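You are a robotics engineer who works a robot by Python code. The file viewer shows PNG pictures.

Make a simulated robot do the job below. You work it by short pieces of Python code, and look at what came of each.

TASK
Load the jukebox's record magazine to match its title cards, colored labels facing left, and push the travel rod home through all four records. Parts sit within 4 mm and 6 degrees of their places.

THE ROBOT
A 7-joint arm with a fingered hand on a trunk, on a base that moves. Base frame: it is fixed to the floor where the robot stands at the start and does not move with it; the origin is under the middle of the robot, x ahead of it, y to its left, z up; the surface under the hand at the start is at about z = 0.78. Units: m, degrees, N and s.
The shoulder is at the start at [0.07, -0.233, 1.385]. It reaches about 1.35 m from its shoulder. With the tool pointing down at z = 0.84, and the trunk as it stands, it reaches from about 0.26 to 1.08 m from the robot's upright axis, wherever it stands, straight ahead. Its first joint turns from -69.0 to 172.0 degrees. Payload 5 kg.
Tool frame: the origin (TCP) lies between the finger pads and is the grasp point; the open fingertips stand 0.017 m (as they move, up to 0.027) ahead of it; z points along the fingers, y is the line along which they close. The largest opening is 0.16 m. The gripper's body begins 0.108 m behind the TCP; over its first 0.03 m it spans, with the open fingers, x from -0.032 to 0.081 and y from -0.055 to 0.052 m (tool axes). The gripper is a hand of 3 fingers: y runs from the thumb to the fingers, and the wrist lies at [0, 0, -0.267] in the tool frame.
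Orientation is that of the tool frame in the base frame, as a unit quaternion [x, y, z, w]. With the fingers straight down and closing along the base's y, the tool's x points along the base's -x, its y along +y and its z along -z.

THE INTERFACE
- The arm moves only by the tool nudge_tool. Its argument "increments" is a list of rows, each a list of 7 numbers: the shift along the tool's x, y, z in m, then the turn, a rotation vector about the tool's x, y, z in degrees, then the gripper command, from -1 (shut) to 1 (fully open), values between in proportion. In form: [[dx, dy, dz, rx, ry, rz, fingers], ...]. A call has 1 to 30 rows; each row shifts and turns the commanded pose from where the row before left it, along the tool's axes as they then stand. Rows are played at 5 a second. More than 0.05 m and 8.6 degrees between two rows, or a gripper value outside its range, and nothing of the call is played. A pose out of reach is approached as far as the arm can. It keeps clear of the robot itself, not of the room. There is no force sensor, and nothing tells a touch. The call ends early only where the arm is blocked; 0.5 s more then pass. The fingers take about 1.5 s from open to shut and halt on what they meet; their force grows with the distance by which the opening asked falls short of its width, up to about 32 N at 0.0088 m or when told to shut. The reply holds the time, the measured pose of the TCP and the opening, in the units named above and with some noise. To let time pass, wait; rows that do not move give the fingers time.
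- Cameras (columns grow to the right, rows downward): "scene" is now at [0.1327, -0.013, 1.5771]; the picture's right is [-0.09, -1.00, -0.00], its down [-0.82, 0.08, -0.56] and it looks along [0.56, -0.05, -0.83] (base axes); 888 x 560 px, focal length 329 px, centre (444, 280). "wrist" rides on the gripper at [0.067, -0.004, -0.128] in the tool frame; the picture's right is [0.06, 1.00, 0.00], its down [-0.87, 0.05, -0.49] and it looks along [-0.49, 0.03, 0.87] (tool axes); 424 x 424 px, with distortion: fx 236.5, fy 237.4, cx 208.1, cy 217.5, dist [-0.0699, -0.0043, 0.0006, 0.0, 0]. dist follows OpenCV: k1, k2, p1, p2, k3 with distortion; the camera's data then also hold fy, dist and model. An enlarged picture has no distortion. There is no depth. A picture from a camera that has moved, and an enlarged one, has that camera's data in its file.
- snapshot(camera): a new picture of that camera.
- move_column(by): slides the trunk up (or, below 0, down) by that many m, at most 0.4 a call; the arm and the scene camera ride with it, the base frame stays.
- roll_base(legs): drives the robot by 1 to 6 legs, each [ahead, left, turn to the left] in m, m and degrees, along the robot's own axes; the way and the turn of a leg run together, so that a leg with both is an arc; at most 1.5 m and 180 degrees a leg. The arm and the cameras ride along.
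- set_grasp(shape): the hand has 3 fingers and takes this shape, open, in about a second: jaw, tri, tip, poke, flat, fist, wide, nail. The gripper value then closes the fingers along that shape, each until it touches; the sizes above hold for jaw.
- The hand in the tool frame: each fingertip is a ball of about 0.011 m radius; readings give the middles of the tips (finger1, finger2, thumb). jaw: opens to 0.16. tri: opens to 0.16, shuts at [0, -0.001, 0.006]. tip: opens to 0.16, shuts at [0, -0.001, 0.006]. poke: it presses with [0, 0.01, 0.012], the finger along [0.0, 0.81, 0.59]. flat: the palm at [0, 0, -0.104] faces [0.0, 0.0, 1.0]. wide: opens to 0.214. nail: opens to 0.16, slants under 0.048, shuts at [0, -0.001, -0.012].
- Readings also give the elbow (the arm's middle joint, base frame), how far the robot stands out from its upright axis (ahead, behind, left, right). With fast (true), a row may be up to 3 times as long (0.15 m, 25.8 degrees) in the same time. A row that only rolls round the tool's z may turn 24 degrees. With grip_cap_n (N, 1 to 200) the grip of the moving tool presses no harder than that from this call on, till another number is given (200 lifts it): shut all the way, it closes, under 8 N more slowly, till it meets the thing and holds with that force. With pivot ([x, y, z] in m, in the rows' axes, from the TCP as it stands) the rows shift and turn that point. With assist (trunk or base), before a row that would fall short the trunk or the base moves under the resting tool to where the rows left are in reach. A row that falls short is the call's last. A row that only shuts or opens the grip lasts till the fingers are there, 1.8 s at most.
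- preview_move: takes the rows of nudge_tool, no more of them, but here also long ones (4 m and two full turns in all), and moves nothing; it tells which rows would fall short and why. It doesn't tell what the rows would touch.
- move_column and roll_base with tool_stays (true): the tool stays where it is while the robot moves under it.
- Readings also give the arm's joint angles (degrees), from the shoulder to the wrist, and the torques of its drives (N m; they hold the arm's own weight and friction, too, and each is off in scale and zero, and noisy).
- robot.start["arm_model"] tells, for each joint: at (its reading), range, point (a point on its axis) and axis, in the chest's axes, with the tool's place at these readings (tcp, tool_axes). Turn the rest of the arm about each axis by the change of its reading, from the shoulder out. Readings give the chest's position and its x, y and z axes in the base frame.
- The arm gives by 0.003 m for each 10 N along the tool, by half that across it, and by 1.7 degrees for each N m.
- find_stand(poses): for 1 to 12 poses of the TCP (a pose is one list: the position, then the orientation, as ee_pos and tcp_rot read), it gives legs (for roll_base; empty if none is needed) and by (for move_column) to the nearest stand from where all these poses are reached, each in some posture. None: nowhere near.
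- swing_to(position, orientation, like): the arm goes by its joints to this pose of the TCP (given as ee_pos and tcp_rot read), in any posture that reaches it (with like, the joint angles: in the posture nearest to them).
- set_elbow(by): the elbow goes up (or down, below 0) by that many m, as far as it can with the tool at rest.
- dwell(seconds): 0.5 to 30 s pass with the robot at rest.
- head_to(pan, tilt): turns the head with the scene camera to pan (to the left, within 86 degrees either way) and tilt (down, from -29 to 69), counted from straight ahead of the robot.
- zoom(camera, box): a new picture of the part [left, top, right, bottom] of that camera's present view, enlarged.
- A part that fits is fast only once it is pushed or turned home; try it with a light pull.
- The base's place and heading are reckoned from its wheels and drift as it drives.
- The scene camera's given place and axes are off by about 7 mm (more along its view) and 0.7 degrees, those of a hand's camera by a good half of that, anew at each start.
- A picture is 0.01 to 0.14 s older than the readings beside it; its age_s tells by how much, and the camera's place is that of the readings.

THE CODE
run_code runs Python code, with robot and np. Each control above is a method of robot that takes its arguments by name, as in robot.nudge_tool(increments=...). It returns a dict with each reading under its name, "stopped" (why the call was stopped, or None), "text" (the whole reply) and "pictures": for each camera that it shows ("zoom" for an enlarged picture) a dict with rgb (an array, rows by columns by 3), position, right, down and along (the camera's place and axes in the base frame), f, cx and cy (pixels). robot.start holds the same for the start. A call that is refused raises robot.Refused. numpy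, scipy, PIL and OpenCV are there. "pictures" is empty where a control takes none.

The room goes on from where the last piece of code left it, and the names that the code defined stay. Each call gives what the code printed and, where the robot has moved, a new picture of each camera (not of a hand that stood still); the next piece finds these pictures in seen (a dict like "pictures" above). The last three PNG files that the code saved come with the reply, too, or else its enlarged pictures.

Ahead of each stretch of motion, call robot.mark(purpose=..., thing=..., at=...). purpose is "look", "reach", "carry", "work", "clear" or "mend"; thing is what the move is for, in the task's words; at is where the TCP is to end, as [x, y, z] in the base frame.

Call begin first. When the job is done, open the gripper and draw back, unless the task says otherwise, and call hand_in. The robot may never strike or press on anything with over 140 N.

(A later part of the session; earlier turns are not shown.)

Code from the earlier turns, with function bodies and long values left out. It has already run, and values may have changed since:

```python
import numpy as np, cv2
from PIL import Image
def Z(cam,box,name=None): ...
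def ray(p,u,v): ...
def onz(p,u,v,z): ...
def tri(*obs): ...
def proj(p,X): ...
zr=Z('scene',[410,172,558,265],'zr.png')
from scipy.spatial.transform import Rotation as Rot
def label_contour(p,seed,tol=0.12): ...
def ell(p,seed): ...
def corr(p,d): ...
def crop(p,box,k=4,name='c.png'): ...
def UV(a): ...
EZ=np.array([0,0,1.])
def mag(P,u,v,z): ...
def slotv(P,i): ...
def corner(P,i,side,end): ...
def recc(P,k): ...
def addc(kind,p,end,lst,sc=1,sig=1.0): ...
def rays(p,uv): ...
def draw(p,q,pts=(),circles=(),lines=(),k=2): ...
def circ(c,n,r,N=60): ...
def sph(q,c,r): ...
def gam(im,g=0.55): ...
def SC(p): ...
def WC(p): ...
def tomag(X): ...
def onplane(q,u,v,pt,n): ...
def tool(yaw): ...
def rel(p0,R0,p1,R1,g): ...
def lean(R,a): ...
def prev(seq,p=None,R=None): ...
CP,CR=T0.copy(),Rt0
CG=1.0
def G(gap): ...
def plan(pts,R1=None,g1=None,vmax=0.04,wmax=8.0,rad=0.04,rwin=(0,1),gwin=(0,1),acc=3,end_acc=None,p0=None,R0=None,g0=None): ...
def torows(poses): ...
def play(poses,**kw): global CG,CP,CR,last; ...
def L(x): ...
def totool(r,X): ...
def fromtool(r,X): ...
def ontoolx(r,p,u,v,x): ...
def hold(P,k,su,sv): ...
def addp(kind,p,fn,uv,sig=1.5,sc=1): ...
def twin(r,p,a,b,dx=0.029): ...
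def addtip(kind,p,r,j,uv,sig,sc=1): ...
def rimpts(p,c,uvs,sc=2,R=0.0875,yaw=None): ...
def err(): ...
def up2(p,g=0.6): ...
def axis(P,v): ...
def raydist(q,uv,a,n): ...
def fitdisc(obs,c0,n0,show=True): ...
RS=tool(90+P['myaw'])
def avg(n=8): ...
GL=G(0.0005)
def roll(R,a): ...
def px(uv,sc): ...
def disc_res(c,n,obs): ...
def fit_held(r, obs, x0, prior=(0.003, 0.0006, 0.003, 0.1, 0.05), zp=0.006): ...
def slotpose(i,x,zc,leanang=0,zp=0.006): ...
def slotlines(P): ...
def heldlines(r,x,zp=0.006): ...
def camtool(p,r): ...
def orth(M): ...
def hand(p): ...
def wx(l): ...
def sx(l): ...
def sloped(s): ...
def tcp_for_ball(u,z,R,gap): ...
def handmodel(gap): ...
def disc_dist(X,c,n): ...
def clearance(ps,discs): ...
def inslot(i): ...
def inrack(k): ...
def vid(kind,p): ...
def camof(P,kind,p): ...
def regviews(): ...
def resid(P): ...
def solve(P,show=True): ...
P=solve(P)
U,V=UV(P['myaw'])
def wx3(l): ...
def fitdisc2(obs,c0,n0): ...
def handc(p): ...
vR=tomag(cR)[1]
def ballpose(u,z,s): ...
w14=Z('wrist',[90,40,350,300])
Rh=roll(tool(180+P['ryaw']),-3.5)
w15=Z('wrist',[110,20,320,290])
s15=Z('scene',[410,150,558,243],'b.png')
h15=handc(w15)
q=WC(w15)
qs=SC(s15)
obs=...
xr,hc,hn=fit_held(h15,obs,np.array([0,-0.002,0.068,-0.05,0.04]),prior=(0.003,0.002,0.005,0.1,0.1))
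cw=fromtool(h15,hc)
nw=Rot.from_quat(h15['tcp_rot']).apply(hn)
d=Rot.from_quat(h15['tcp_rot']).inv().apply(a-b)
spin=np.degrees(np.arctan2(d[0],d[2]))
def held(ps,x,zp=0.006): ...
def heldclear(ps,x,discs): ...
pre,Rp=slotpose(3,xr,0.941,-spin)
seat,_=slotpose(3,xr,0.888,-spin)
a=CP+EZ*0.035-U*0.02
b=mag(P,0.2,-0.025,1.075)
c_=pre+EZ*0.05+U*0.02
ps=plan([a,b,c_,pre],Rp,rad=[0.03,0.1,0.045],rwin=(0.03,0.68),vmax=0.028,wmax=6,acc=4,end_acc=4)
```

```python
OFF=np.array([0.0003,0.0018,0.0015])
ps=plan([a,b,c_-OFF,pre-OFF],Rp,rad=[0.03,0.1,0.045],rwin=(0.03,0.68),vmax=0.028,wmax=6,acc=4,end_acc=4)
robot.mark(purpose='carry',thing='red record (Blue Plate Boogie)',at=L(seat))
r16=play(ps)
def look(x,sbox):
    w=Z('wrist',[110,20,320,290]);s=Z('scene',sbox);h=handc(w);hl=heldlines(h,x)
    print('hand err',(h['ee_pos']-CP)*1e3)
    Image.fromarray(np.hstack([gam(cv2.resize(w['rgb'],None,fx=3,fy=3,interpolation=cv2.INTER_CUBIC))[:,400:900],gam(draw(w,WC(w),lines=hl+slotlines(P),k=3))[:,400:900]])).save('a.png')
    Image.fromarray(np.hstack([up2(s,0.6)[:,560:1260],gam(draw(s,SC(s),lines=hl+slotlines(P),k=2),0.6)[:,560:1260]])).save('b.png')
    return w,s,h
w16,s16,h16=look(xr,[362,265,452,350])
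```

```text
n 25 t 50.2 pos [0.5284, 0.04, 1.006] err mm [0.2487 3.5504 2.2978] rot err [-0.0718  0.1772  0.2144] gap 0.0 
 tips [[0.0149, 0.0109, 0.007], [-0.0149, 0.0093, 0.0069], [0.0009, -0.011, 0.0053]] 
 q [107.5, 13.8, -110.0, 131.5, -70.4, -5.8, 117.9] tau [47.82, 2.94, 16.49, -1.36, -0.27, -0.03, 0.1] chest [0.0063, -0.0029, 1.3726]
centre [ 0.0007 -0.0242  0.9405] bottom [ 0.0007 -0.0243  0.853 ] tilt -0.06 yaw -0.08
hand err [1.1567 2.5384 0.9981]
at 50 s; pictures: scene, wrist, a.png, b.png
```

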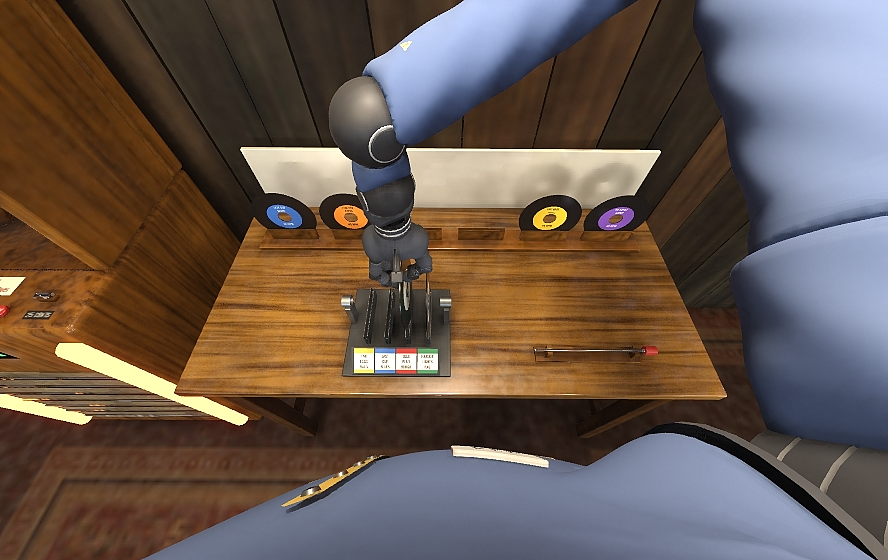

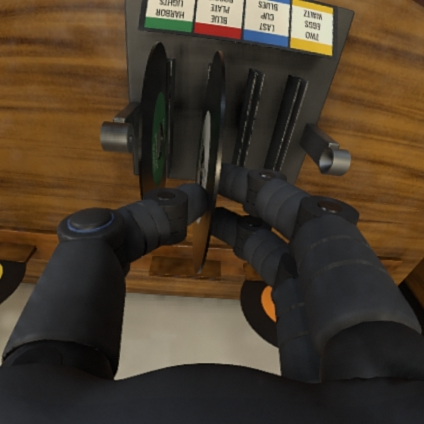

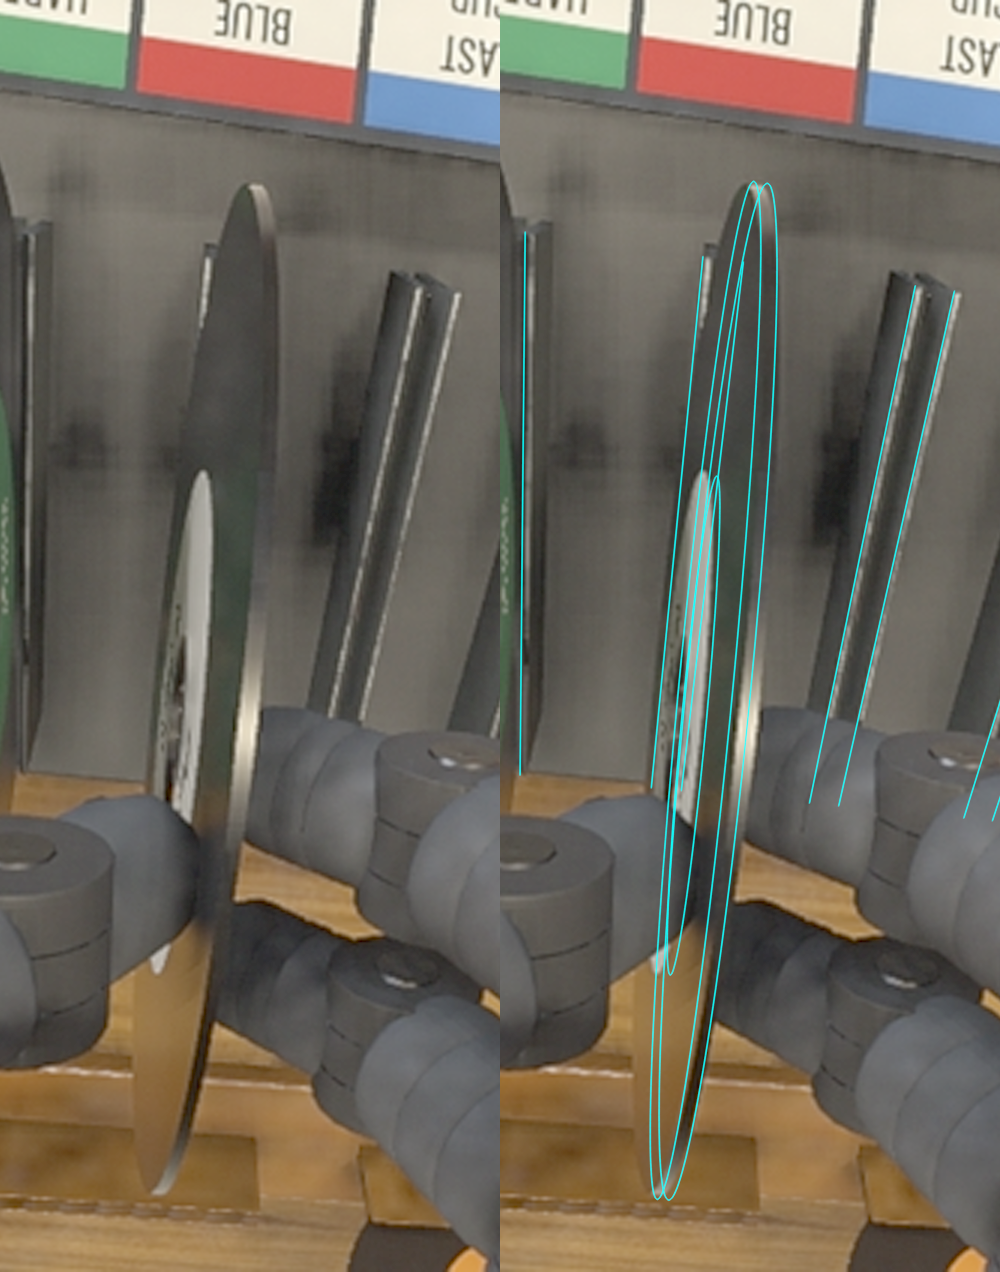

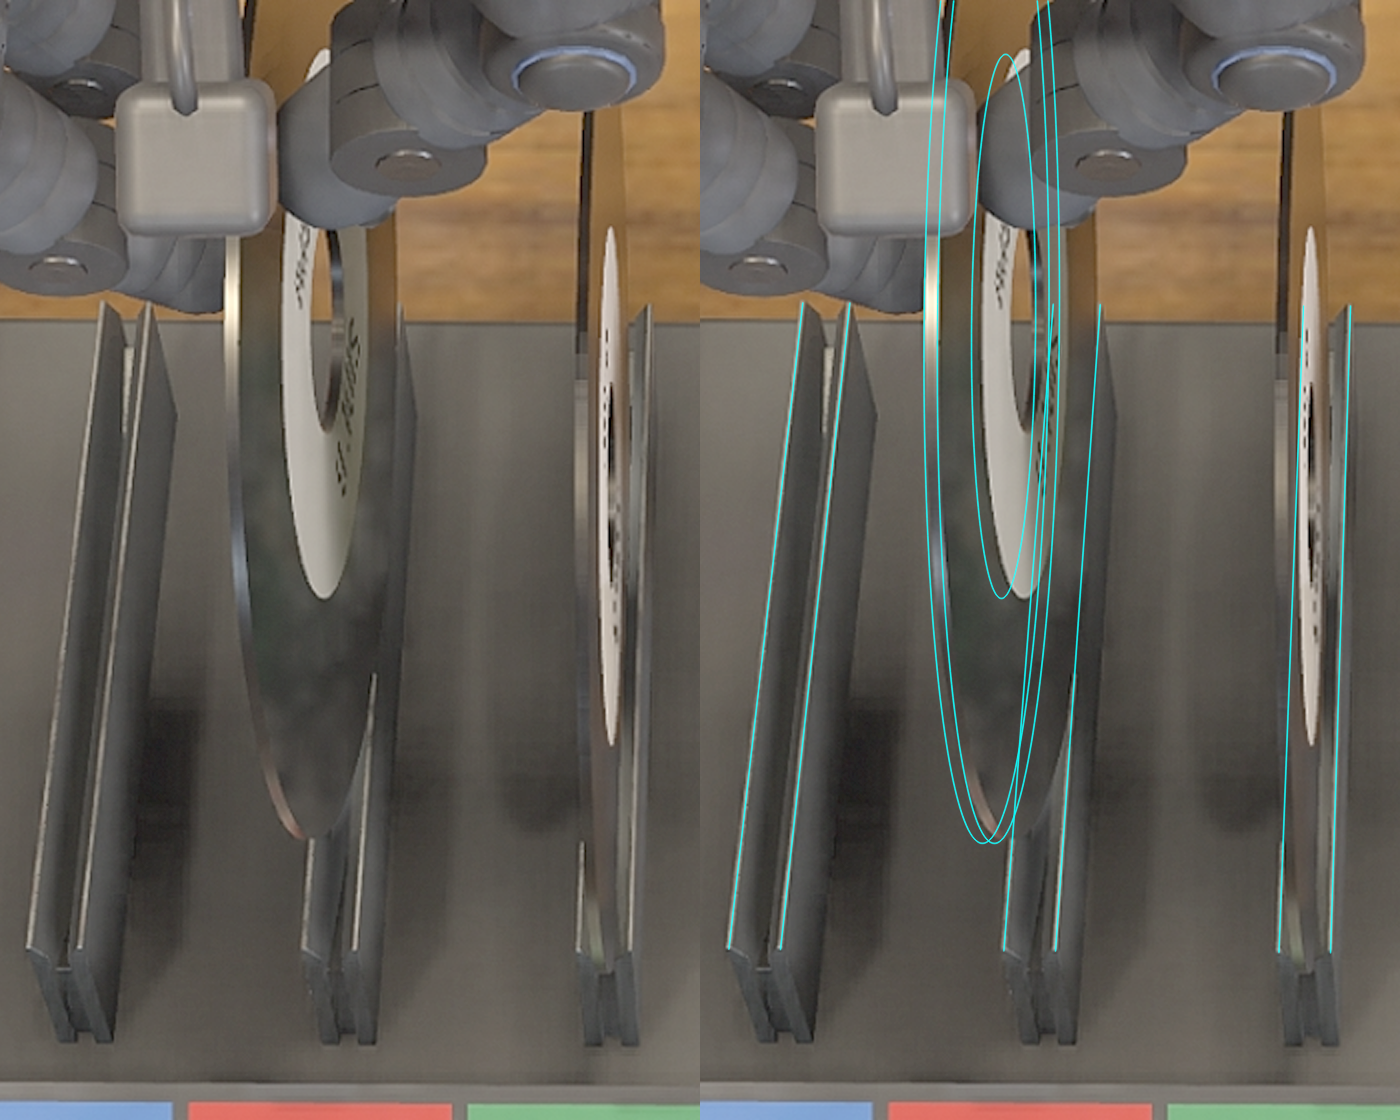

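```python
def W3x(l,o=400): return px([(x+o,y) for x,y in l],3)
def S2x(l,o=560): return px([(x+o,y) for x,y in l],2)
def refit(w,s,h,x0,wB,wA,wL,sA,sB,sL,shift=(0,0)):
    q=WC(w);qs=SC(s)
    obs=[(q,W3x(wB),0.0875,-0.001,1.0),(q,W3x(wA),0.0875,0.001,1.0),(q,W3x(wL),P['rl'],-0.001,1.0),
         (qs,S2x(sA),0.0875,0.001,1.0),(qs,S2x(sB),0.0875,-0.001,1.0),(qs,S2x(sL),P['rl'],-0.001,1.0)]
    x,hc,hn=fit_held(h,obs,np.array(x0),prior=(0.003,0.002,0.003,0.1,0.1));hl=heldlines(h,x)
    Image.fromarray(np.hstack([gam(draw(s,SC(s),lines=hl+slotlines(P),k=2),0.6)[:,560:1260],cv2.resize(gam(draw(w,WC(w),lines=hl+slotlines(P),k=3))[:,400:900],(440,1120))])).save('b.png')
    return x
xr2=refit(w16,s16,h16,xr,[(251,184),(220,250),(200,340),(135,1020),(135,1120),(152,1193)],[(273,220),(279,330),(274,500),(262,720),(237,890),(213,1030),(187,1160)],[(203,470),(157,973),(213,560),(163,680)],
  [(224,300),(229,520),(250,720),(275,800),(300,838)],[(398,230),(396,330),(374,680),(345,805)],[(324,599),(323,48),(282,320),(368,300)])
```

```text
rms 1.44 x [ 0.0013 -0.0009  0.0644 -0.0758  0.0578] tilt [-4.3417  3.3128] sd [0.0007 0.0004 0.0017 0.0021 0.0031]
centre [ 0.0009 -0.0274  0.9407] bottom [ 0.0008 -0.0313  0.8534] tilt -2.53 yaw 1.06
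at 50 s; pictures: b.png
```

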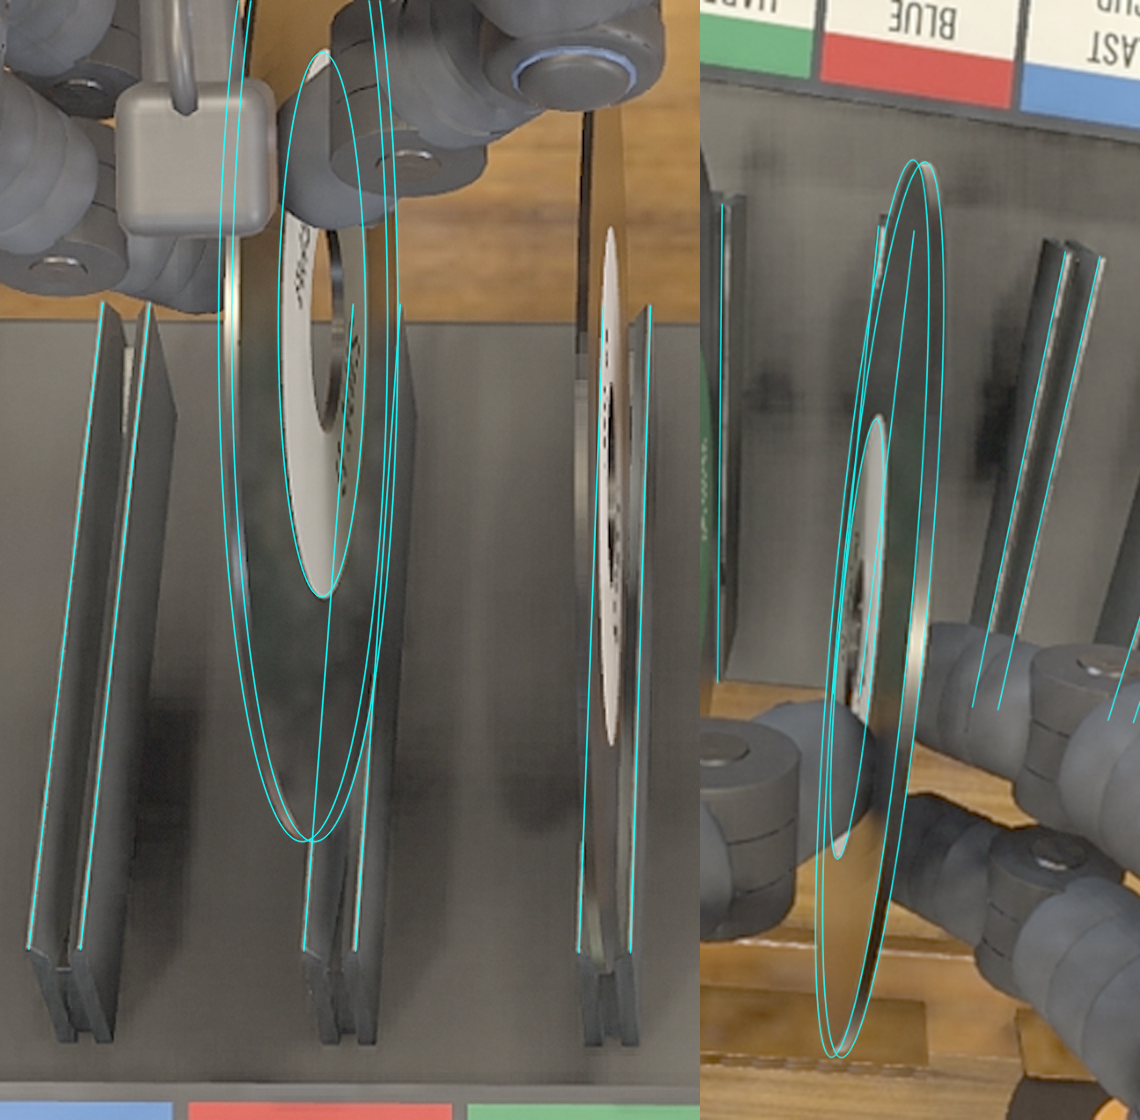

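```python
p16,R16=CP.copy(),CR
Ryaw=Rot.from_rotvec(EZ*np.radians(1.0))*CR
print('yaw after',np.degrees(Ryaw.apply([-xr2[4],1,-xr2[3]])@U),'before',np.degrees(CR.apply([-xr2[4],1,-xr2[3]])@U))
r17=play(plan([CP+V*0.0063-EZ*0.009-U*0.0005],Ryaw,vmax=0.006,acc=1))
w17,s17,h17=look(xr2,[362,265,452,350])
```

```text
yaw after 0.14655082245117398 before 1.1500741381502861
n 3 t 51.1 pos [0.5286, 0.0437, 0.996] err mm [0.3501 0.9314 1.2978] rot err [-0.1052 -0.1696 -0.4464] gap 0.0 
 tips [[0.0149, 0.0109, 0.007], [-0.0149, 0.0093, 0.0069], [0.0009, -0.011, 0.0053]] 
 q [106.7, 13.0, -110.4, 131.1, -70.3, -7.1, 117.7] tau [47.15, 1.41, 16.8, -2.03, -0.5, -0.26, 0.1] chest [0.0063, -0.0028, 1.3726]
centre [ 0.0013 -0.0244  0.9321] bottom [ 0.0013 -0.0284  0.8447] tilt -2.62 yaw 0.48
hand err [ 1.2285 -0.6736  1.2639]
at 51 s; pictures: scene, wrist, a.png, b.png
```

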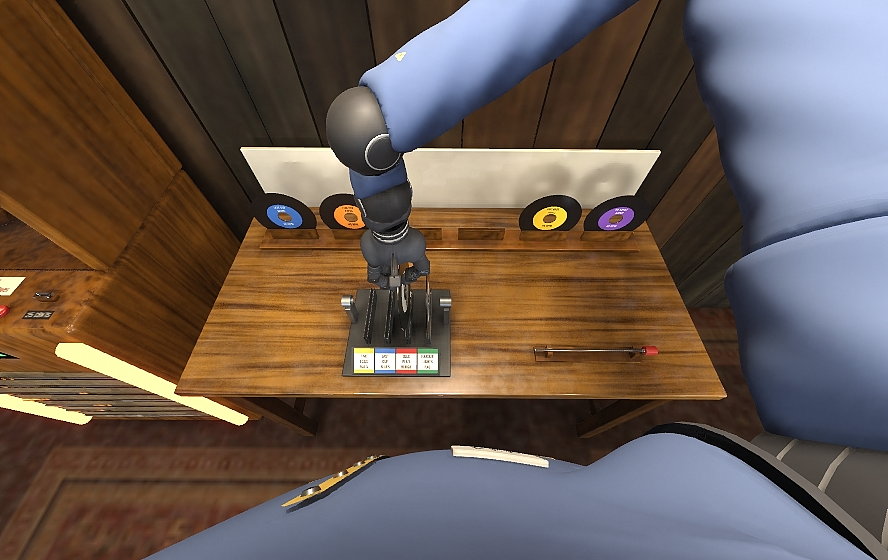

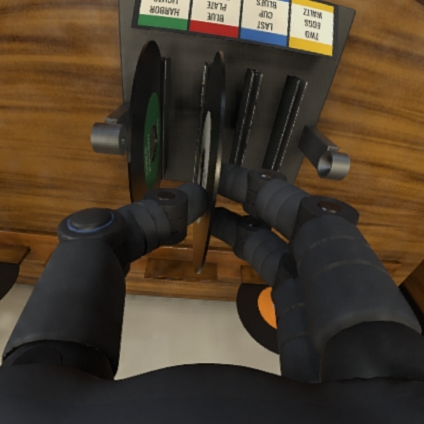

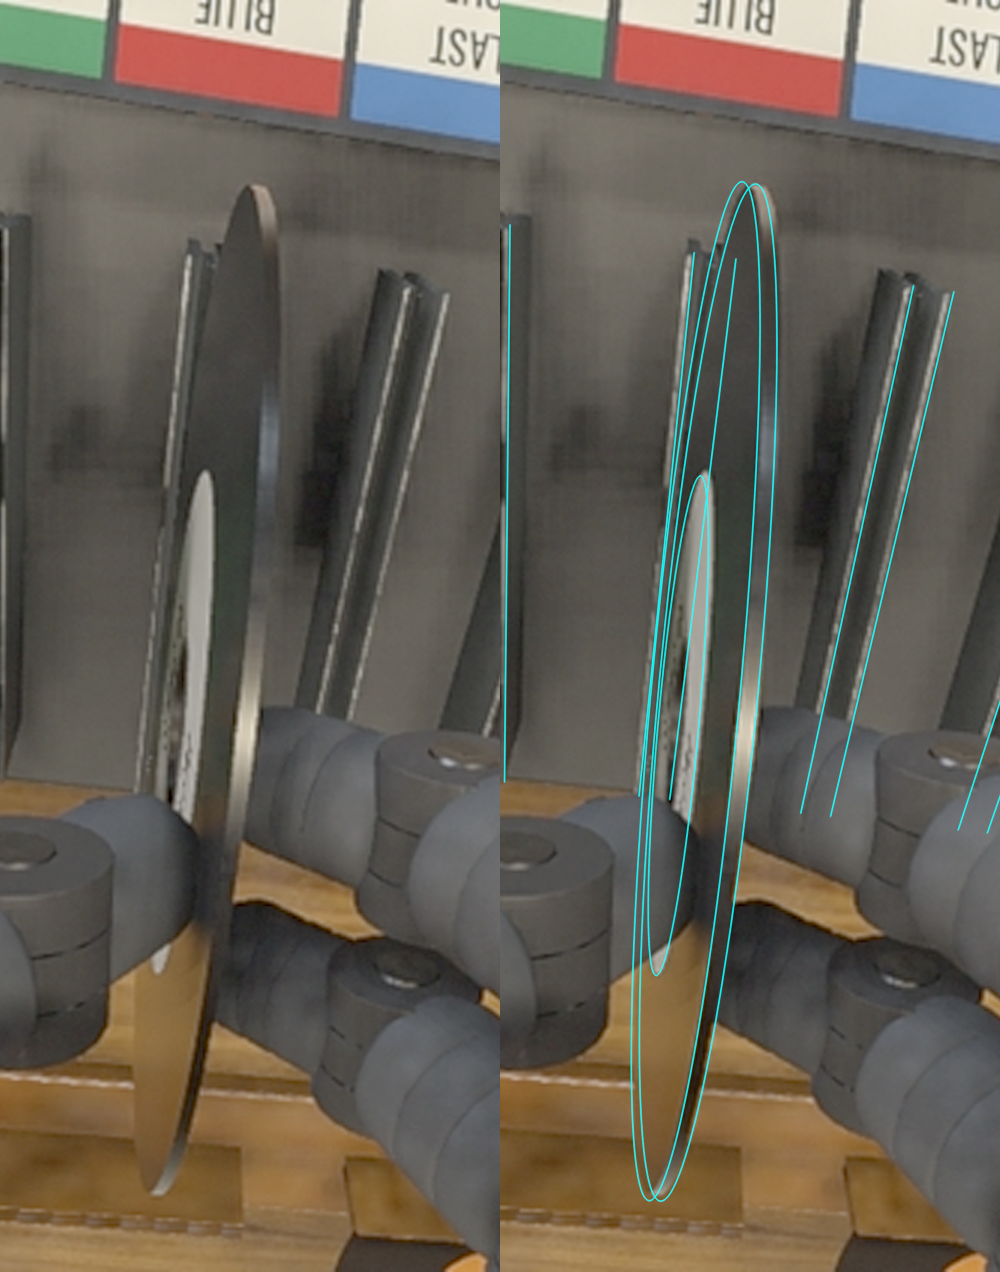

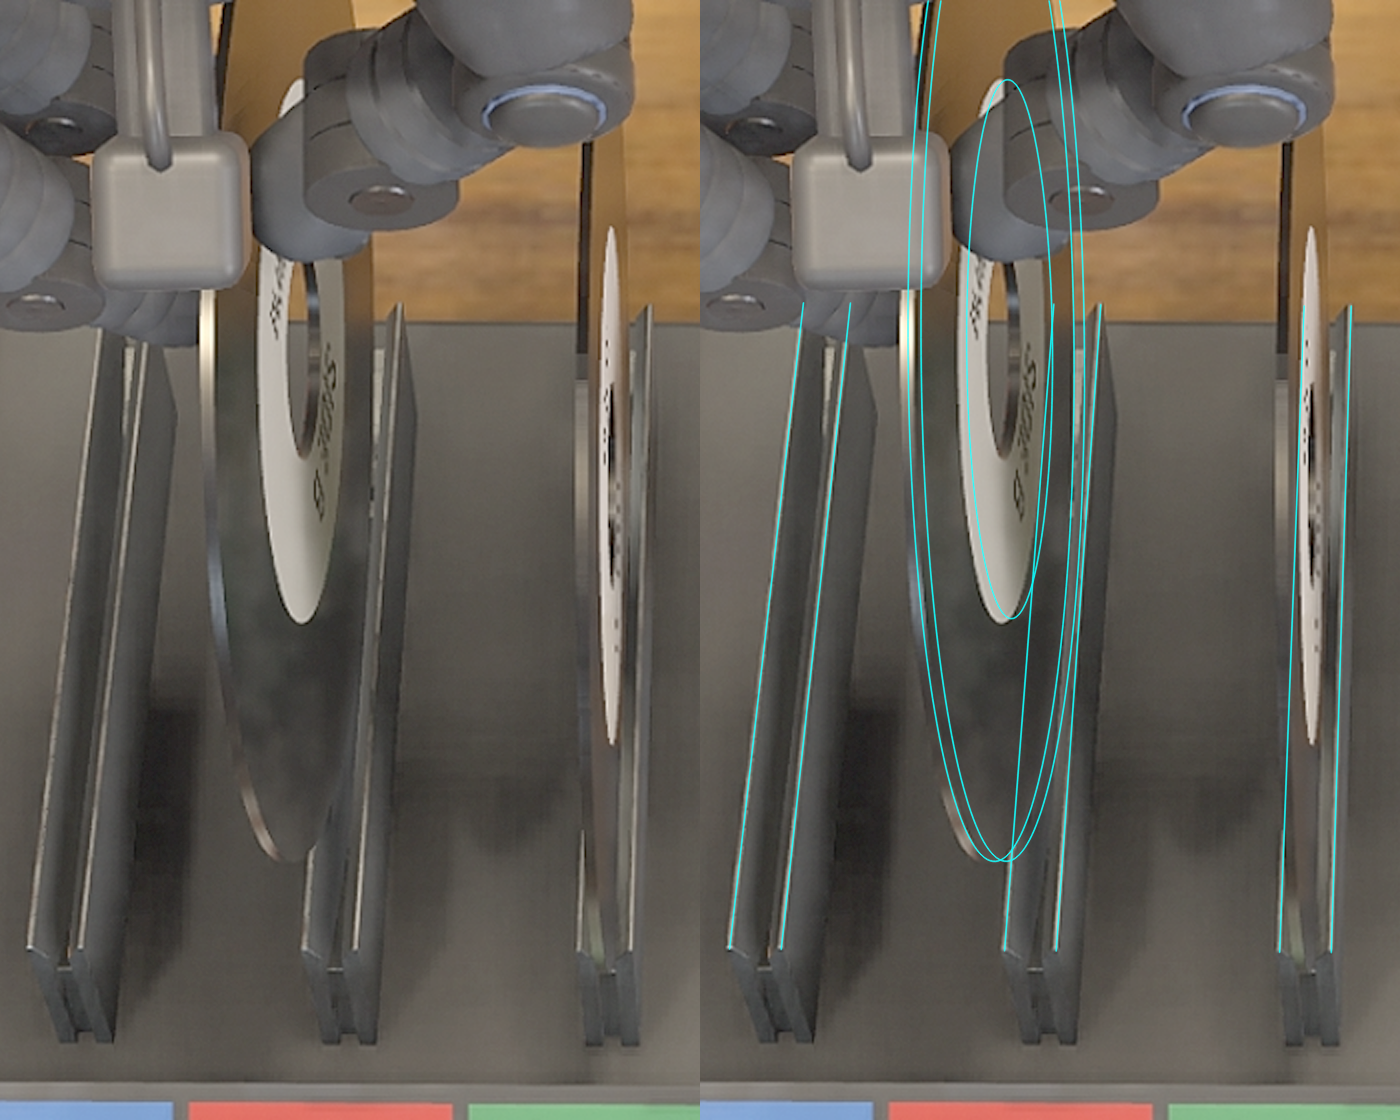

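```python
p=CP.copy()
ps=[(p+V*dv-EZ*dz-U*0.001*min(1,dz/0.02),CR,CG) for dv,dz in [(0.0008,0.005),(0.001,0.012),(0.0005,0.02),(-0.0015,0.028),(-0.0035,0.036),(-0.0043,0.041),(-0.0045,0.043)]]
r18=play(ps)
w18,s18,h18=look(xr,[362,265,452,350])
print(clearance([(h18['ee_pos'],CR,G(g)) for g in (0,0.008,0.012,0.016,0.02)],[inslot(4)]))
```

```text
n 7 t 52.8 pos [0.526, 0.0402, 0.9519] err mm [-0.8284  1.8165  0.1978] rot err [-0.1052 -0.1696 -0.4464] gap 0.0 
 tips [[0.0149, 0.0109, 0.007], [-0.0149, 0.0093, 0.0069], [0.0009, -0.011, 0.0053]] 
 q [102.5, 12.5, -113.5, 129.9, -69.4, -12.4, 116.6] tau [49.72, 2.45, 17.1, 0.67, -0.14, -0.31, -0.02] chest [0.0064, -0.0031, 1.3799]
centre [-0.0003 -0.024   0.8881] bottom [-0.0003 -0.024   0.8006] tilt -0.02 yaw -0.62
hand err [1.2006 0.8185 0.5837]
[[ 0.0044  0.9323]
 [ 0.0018  0.9325]
 [ 0.0005  0.9326]
 [-0.0008  0.9328]
 [-0.002   0.9329]]
at 53 s; pictures: scene, wrist, a.png, b.png
```

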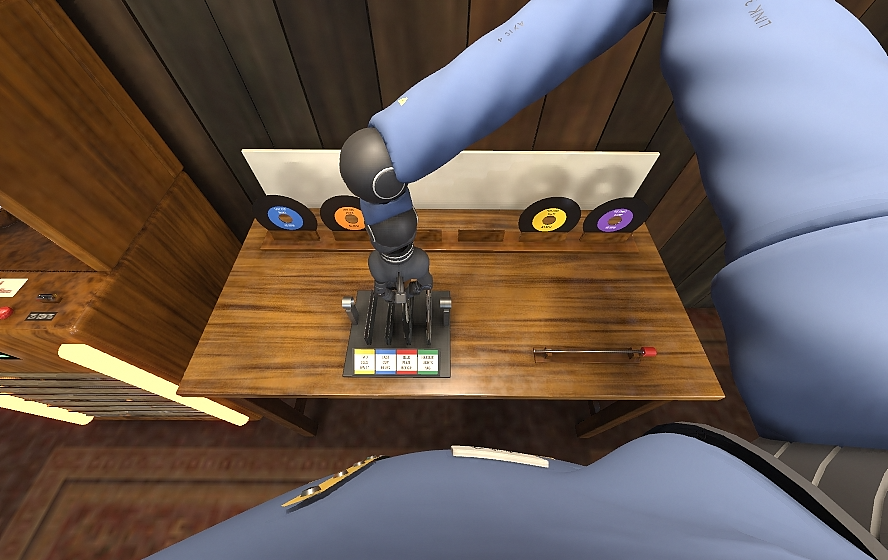

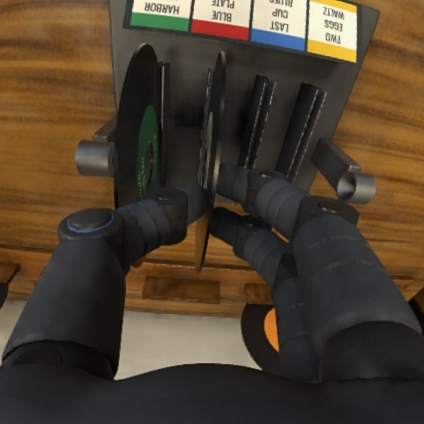

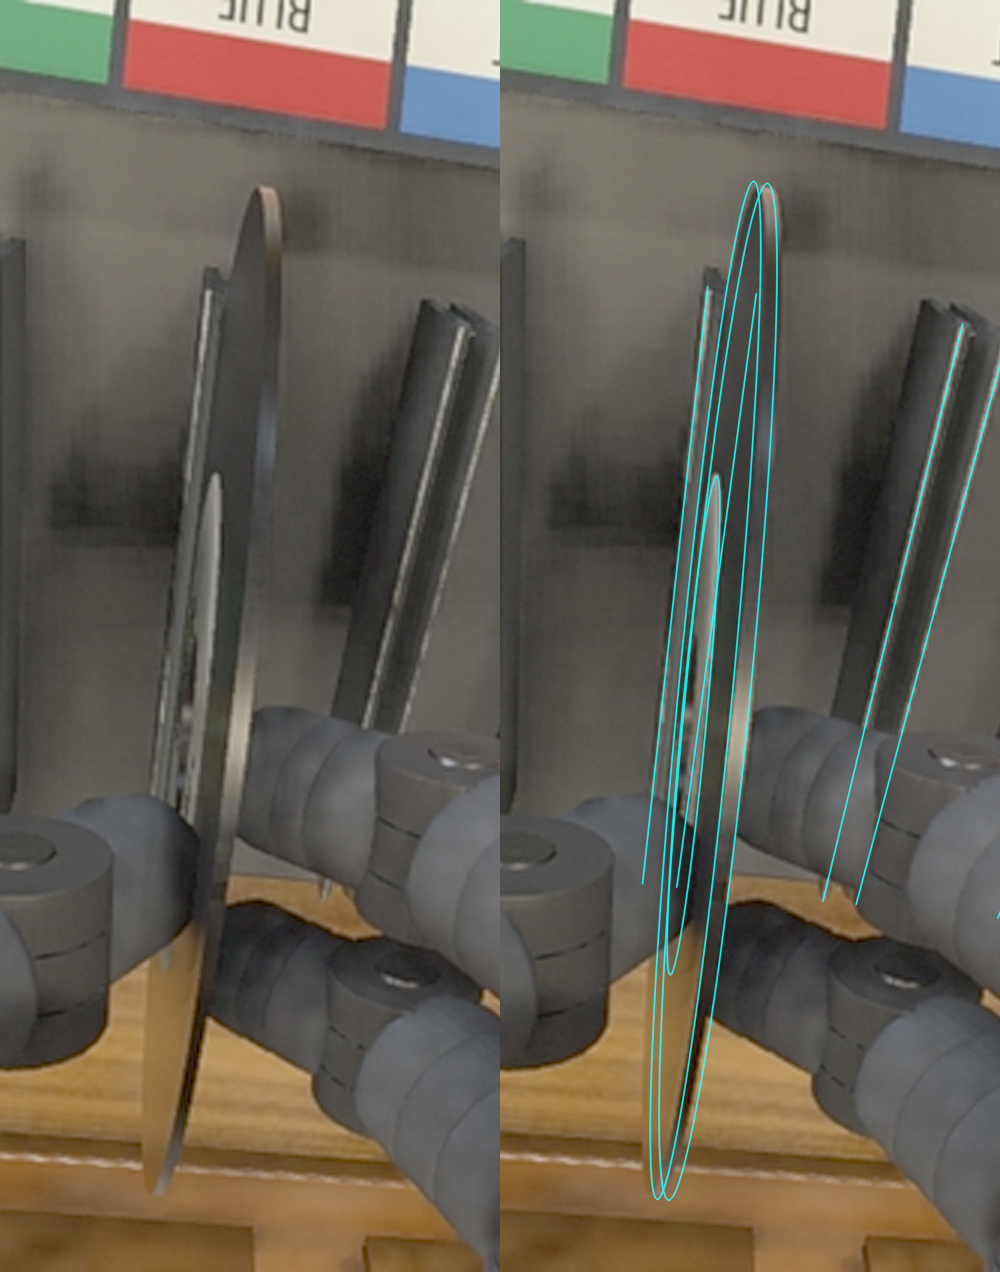

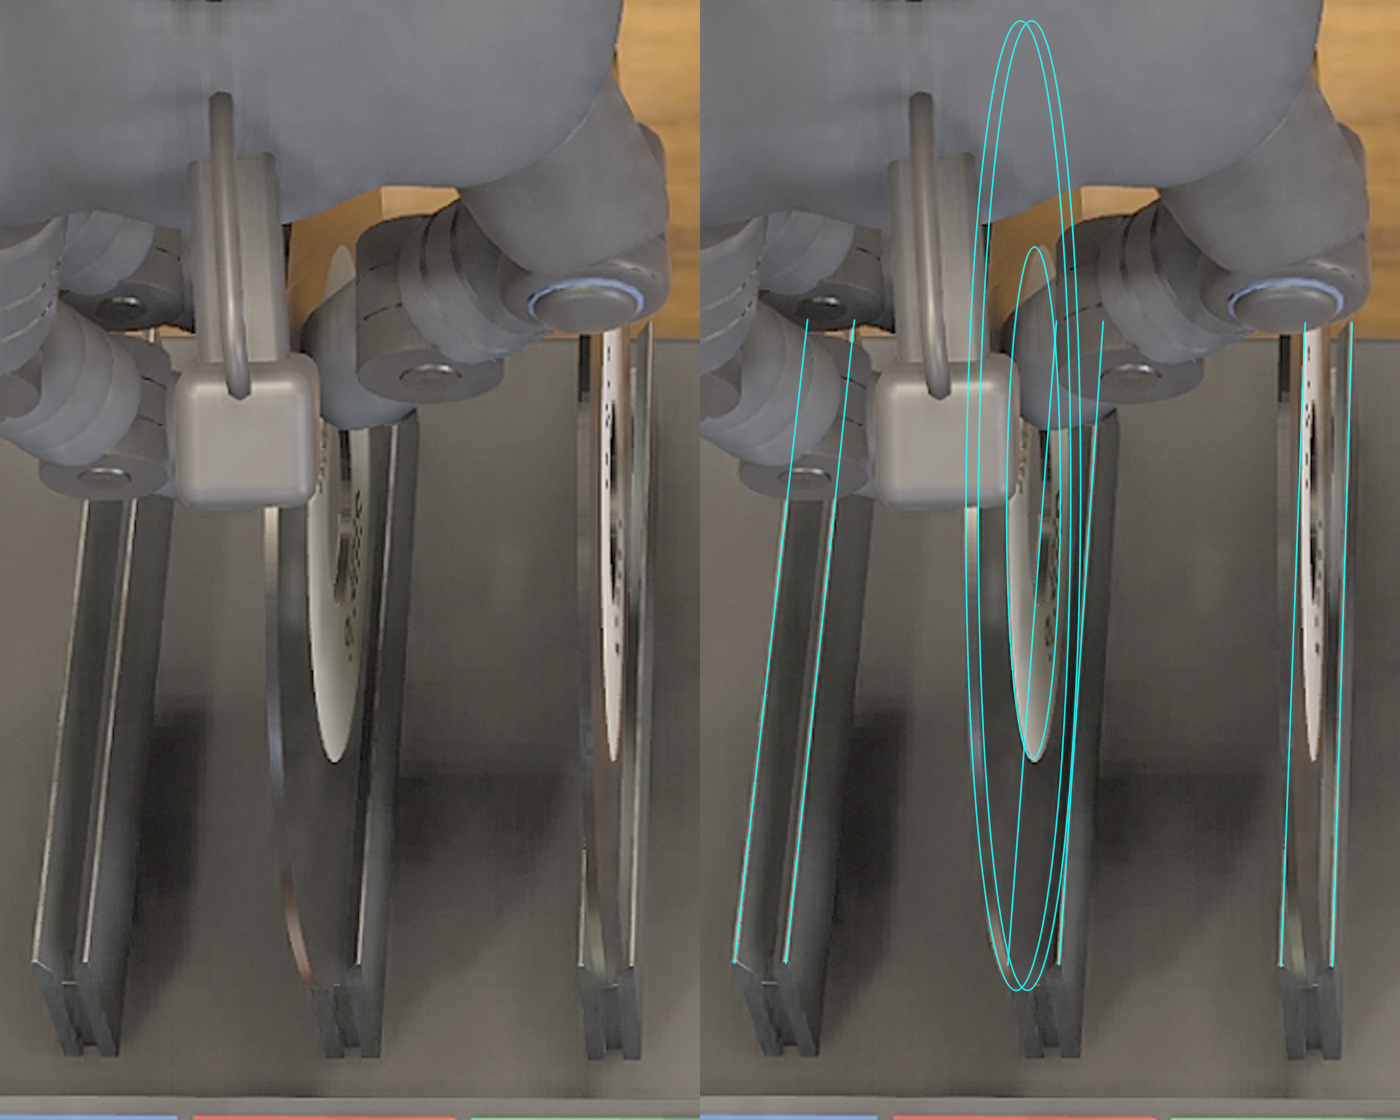

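```python
XN=np.array([0,-0.0015,0.0675,-0.061,0])
def rackpose(k,x,leanang=0,zp=0.006):
    n=np.array([-x[4],1,-x[3]]);n/=np.linalg.norm(n);c=np.array([x[0],x[1]+x[3]*(x[2]-zp)+x[4]*x[0],x[2]])
    R=lean(tool(180+P['ryaw']),leanang)*Rot.align_vectors([[0,1,0]],[n])[0]
    return recc(P,k)+UV(P['ryaw'])[0]*0.001-R.apply(c),R
g,Rg=rackpose('b',XN,-12);print(g,tomag(g))
OFFB=np.array([0,0.001,0.0015])
rel_=[(CP,CR,G(0.011))]
ps=plan([CP+EZ*0.085+V*0.001,g+EZ*0.085,g-OFFB],Rg,G(0.032),rad=[0.04,0.045],rwin=(0.12,0.8),gwin=(0.12,0.5),g0=G(0.011),acc=3,end_acc=4,vmax=0.042)
print(len(ps),robot.preview_move(increments=torows(rel_+ps))['text'].split('\n')[0])
print(clearance(ps,[inslot(4),inslot(3),inrack('b'),(recc(P,'b')-V*0.19,U)]))
```

```text
[0.847  0.3646 0.9526] [0.2776 0.3302 0.9526]
20 every row is in reach
[[0.0054 0.0022 0.3678 0.2758 0.9413]
 [0.0181 0.0029 0.3721 0.279  0.9638]
 [0.0417 0.0295 0.3767 0.2827 0.999 ]
 [0.0725 0.0475 0.3524 0.2619 1.0171]
 [0.0988 0.0637 0.3167 0.2339 1.0175]
 [0.1254 0.0868 0.2855 0.2122 1.0178]
 [0.1516 0.1117 0.259  0.1908 1.018 ]
 [0.1782 0.1376 0.2354 0.1662 1.0183]
 [0.2055 0.1647 0.2137 0.1434 1.0185]
 [0.2201 0.1912 0.193  0.1225 1.0186]
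 [0.2384 0.2098 0.1646 0.1043 1.0187]
 [0.2608 0.231  0.1362 0.0894 1.0187]
 [0.2886 0.2577 0.1075 0.0804 1.0187]
 [0.3234 0.2914 0.079  0.0823 1.0187]
 [0.3611 0.3258 0.0578 0.0975 1.0187]
 [0.3929 0.3585 0.0452 0.1092 1.0131]
 [0.3959 0.3602 0.0233 0.0985 0.9829]
 [0.3857 0.3491 0.014  0.0854 0.9561]
 [0.3796 0.3424 0.014  0.0786 0.9392]
 [0.3773 0.3398 0.014  0.0762 0.9323]]
at 53 s; pictures: scene, wrist
```

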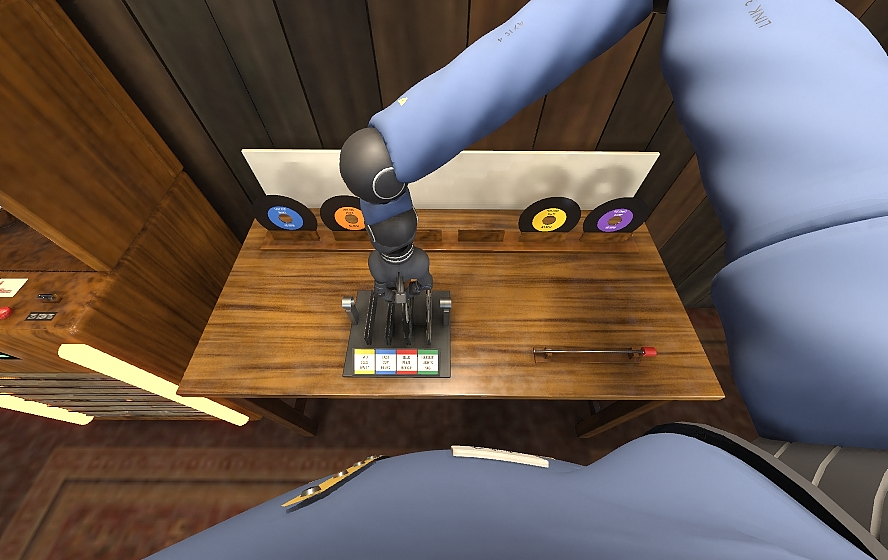

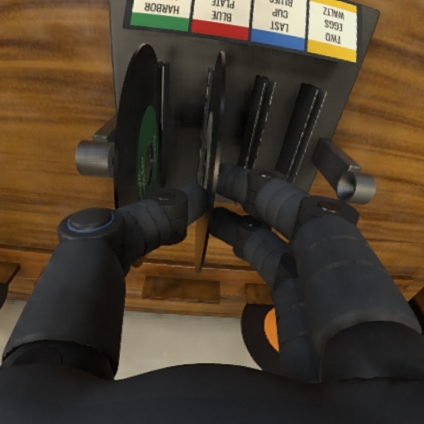

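```python
robot.mark(purpose='clear',thing='red record (Blue Plate Boogie)',at=L(ps[2][0]))
play(rel_+ps[:3])
robot.mark(purpose='reach',thing='blue record (Last Cup Blues)',at=L(g))
r19=play(ps[3:])
def lookrack(k,sbox):
    w=Z('wrist',[110,20,320,290]);s=Z('scene',sbox,'b.png');h=handc(w)
    print('hand err',(h['ee_pos']-CP)*1e3,'record centre in tool',totool(h,recc(P,k)))
    Ur=UV(P['ryaw'])[0];hl=[circ(recc(P,k)+Ur*d,Ur,0.0875,200) for d in (0,0.002)]
    Image.fromarray(np.hstack([gam(cv2.resize(w['rgb'],None,fx=3,fy=3,interpolation=cv2.INTER_CUBIC))[:,400:900],gam(draw(w,WC(w),lines=hl,k=3))[:,400:900]])).save('a.png')
    return w,s,h
w19,s19,h19=lookrack('b',[235,160,383,253])
s19m=Z('scene',[335,255,483,348],'c.png')
```

```text
n 4 t 55.1 pos [0.5312, 0.043, 1.0205] err mm [1.2602 0.7473 1.8598] rot err [-0.1052 -0.1696 -0.4464] gap 0.0111 
 tips [[0.015, 0.0158, 0.0056], [-0.0152, 0.0167, 0.0055], [-0.0004, -0.0183, 0.0045]] 
 q [108.0, 13.7, -108.9, 131.4, -71.0, -5.0, 117.6] tau [47.57, 1.72, 17.21, -1.32, -0.51, -0.09, 0.15] chest [0.006, -0.0042, 1.3782]
n 17 t 59.5 pos [0.8487, 0.3642, 0.9514] err mm [1.6748 0.6121 0.3389] rot err [0.1194 0.0925 0.0575] gap 0.0323 
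 tips [[0.0151, 0.026, 0.0058], [-0.0149, 0.0257, 0.0059], [0.0006, -0.0288, 0.0048]] 
 q [98.8, -16.3, -122.5, 55.0, -51.5, 31.1, -3.6] tau [60.91, 5.81, 14.91, -8.43, 0.51, 0.15, 0.02] chest [0.008, -0.0002, 1.3826]
hand err [ 1.1504 -0.9341  0.5797] record centre in tool [-0.0018 -0.0029  0.0671]
at 60 s; pictures: scene, wrist, b.png, a.png, c.png
```

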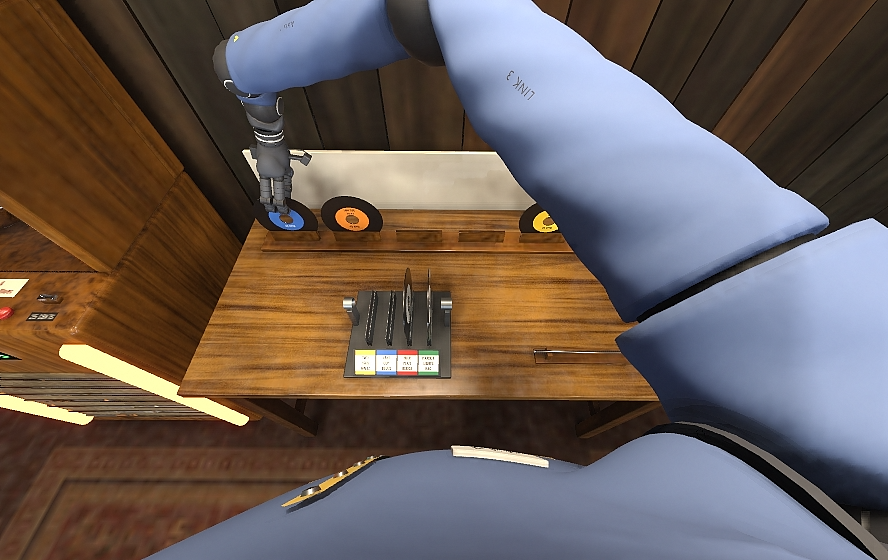

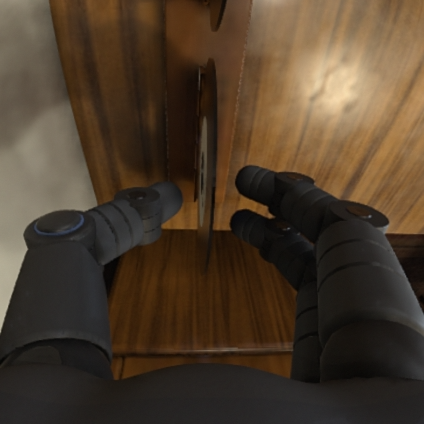

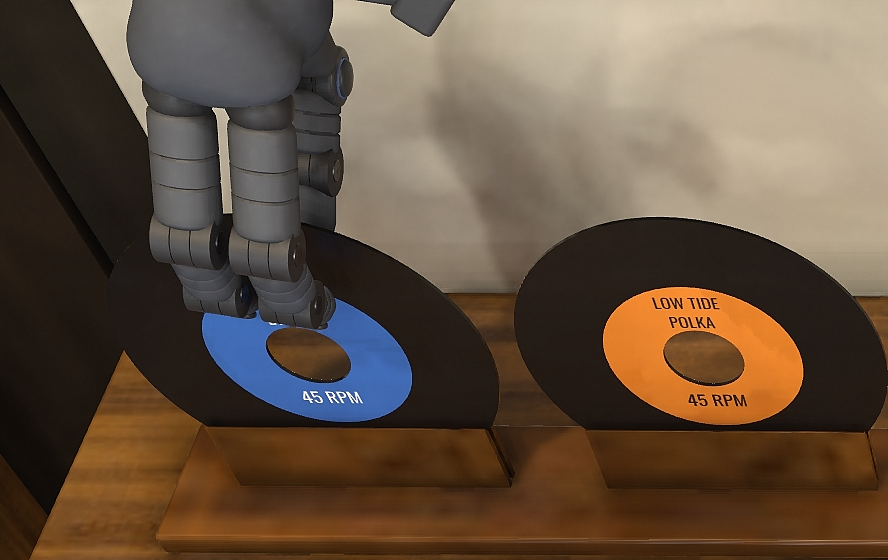

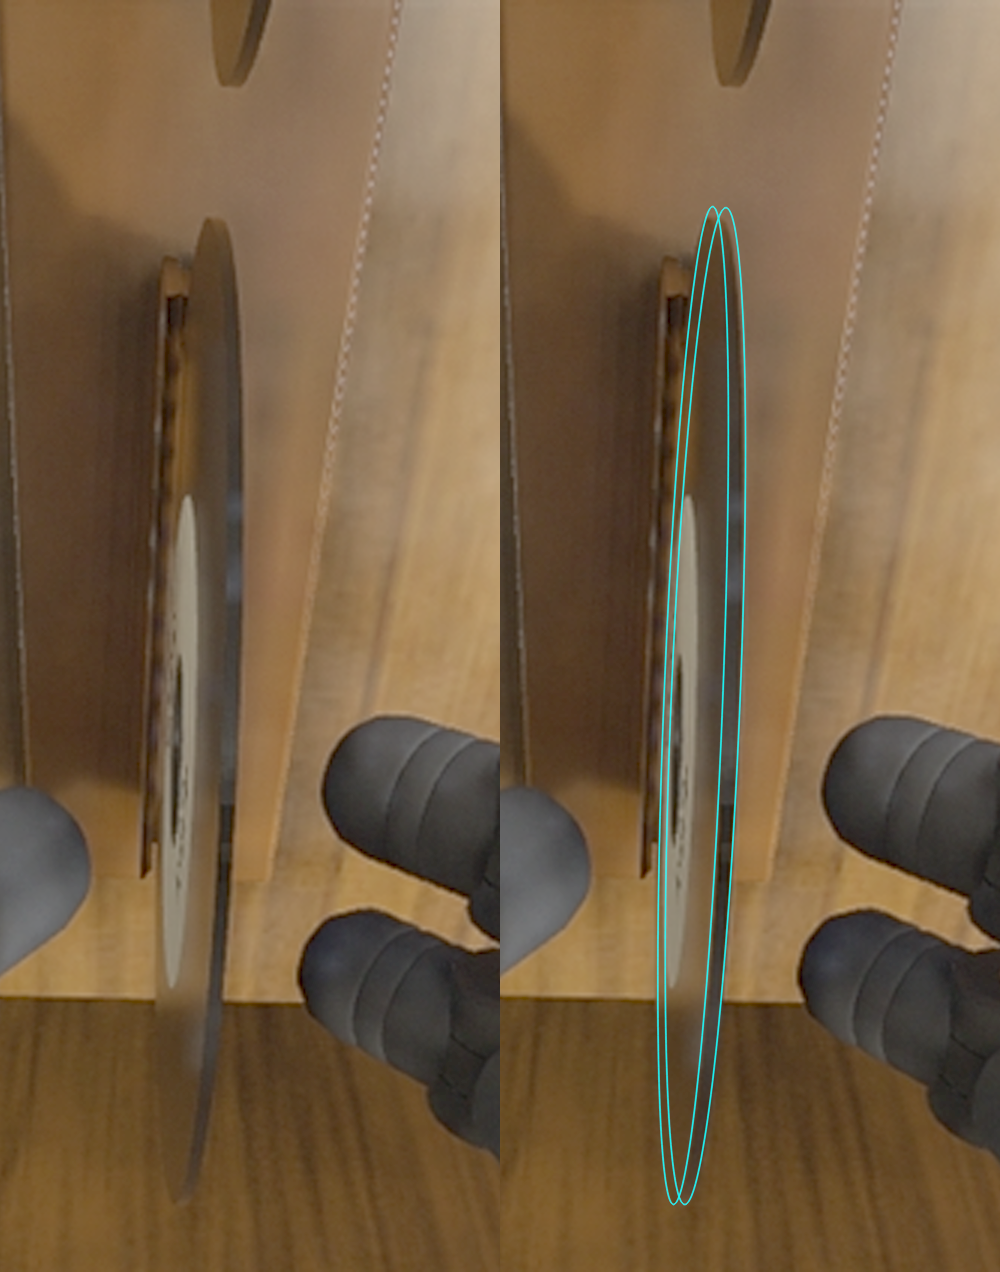

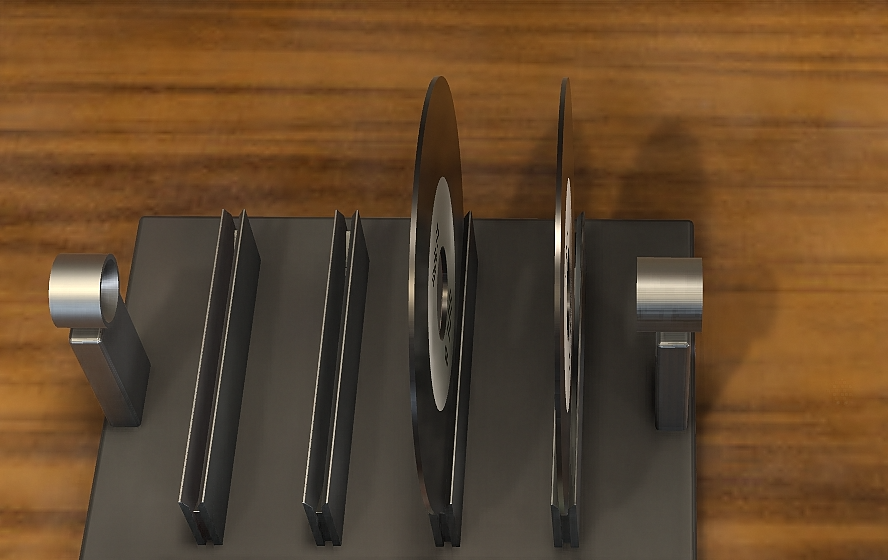

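```python
play([(CP,CR,GL)],grip_cap_n=5)
robot.mark(purpose='carry',thing='blue record (Last Cup Blues)',at=L(slotpose(2,XN,0.888,-12)[0]))
ps=plan([CP+EZ*0.06],vmax=0.008,acc=2.5,end_acc=1.5)
r20=play(ps)
w20,s20,h20=look(XN,[235,150,383,243]);Image.fromarray(s20['rgb']).save('b.png')
```

```text
n 1 t 61.2 pos [0.8487, 0.3643, 0.9513] err mm [1.6748 0.7121 0.2389] rot err [0.1194 0.0925 0.0575] gap 0.0006 
 tips [[0.0149, 0.0104, 0.0064], [-0.0148, 0.0102, 0.0057], [0.0, -0.0107, 0.0038]] 
 q [98.8, -16.4, -122.5, 55.0, -51.5, 31.1, -3.6] tau [60.69, 5.64, 14.81, -7.89, 0.33, -0.02, 0.11] chest [0.008, -0.0002, 1.3826]
n 10 t 63.5 pos [0.849, 0.3638, 1.0129] err mm [1.9748 0.2121 1.8389] rot err [ 0.1153  0.1097 -0.1034] gap 0.0 
 tips [[0.0149, 0.0104, 0.0064], [-0.0147, 0.0102, 0.0072], [0.0, -0.0107, 0.0038]] 
 q [103.9, -15.7, -121.6, 57.3, -52.2, 34.4, -1.8] tau [59.74, 8.36, 14.77, -9.73, 0.39, 0.2, -0.03] chest [0.0075, 0.0008, 1.3764]
centre [0.281  0.3434 0.9472] bottom [0.281  0.3434 0.8597] tilt -0.05 yaw -57.3
hand err [ 1.9875 -0.2688  2.3311]
at 64 s; pictures: scene, wrist, a.png, b.png
```

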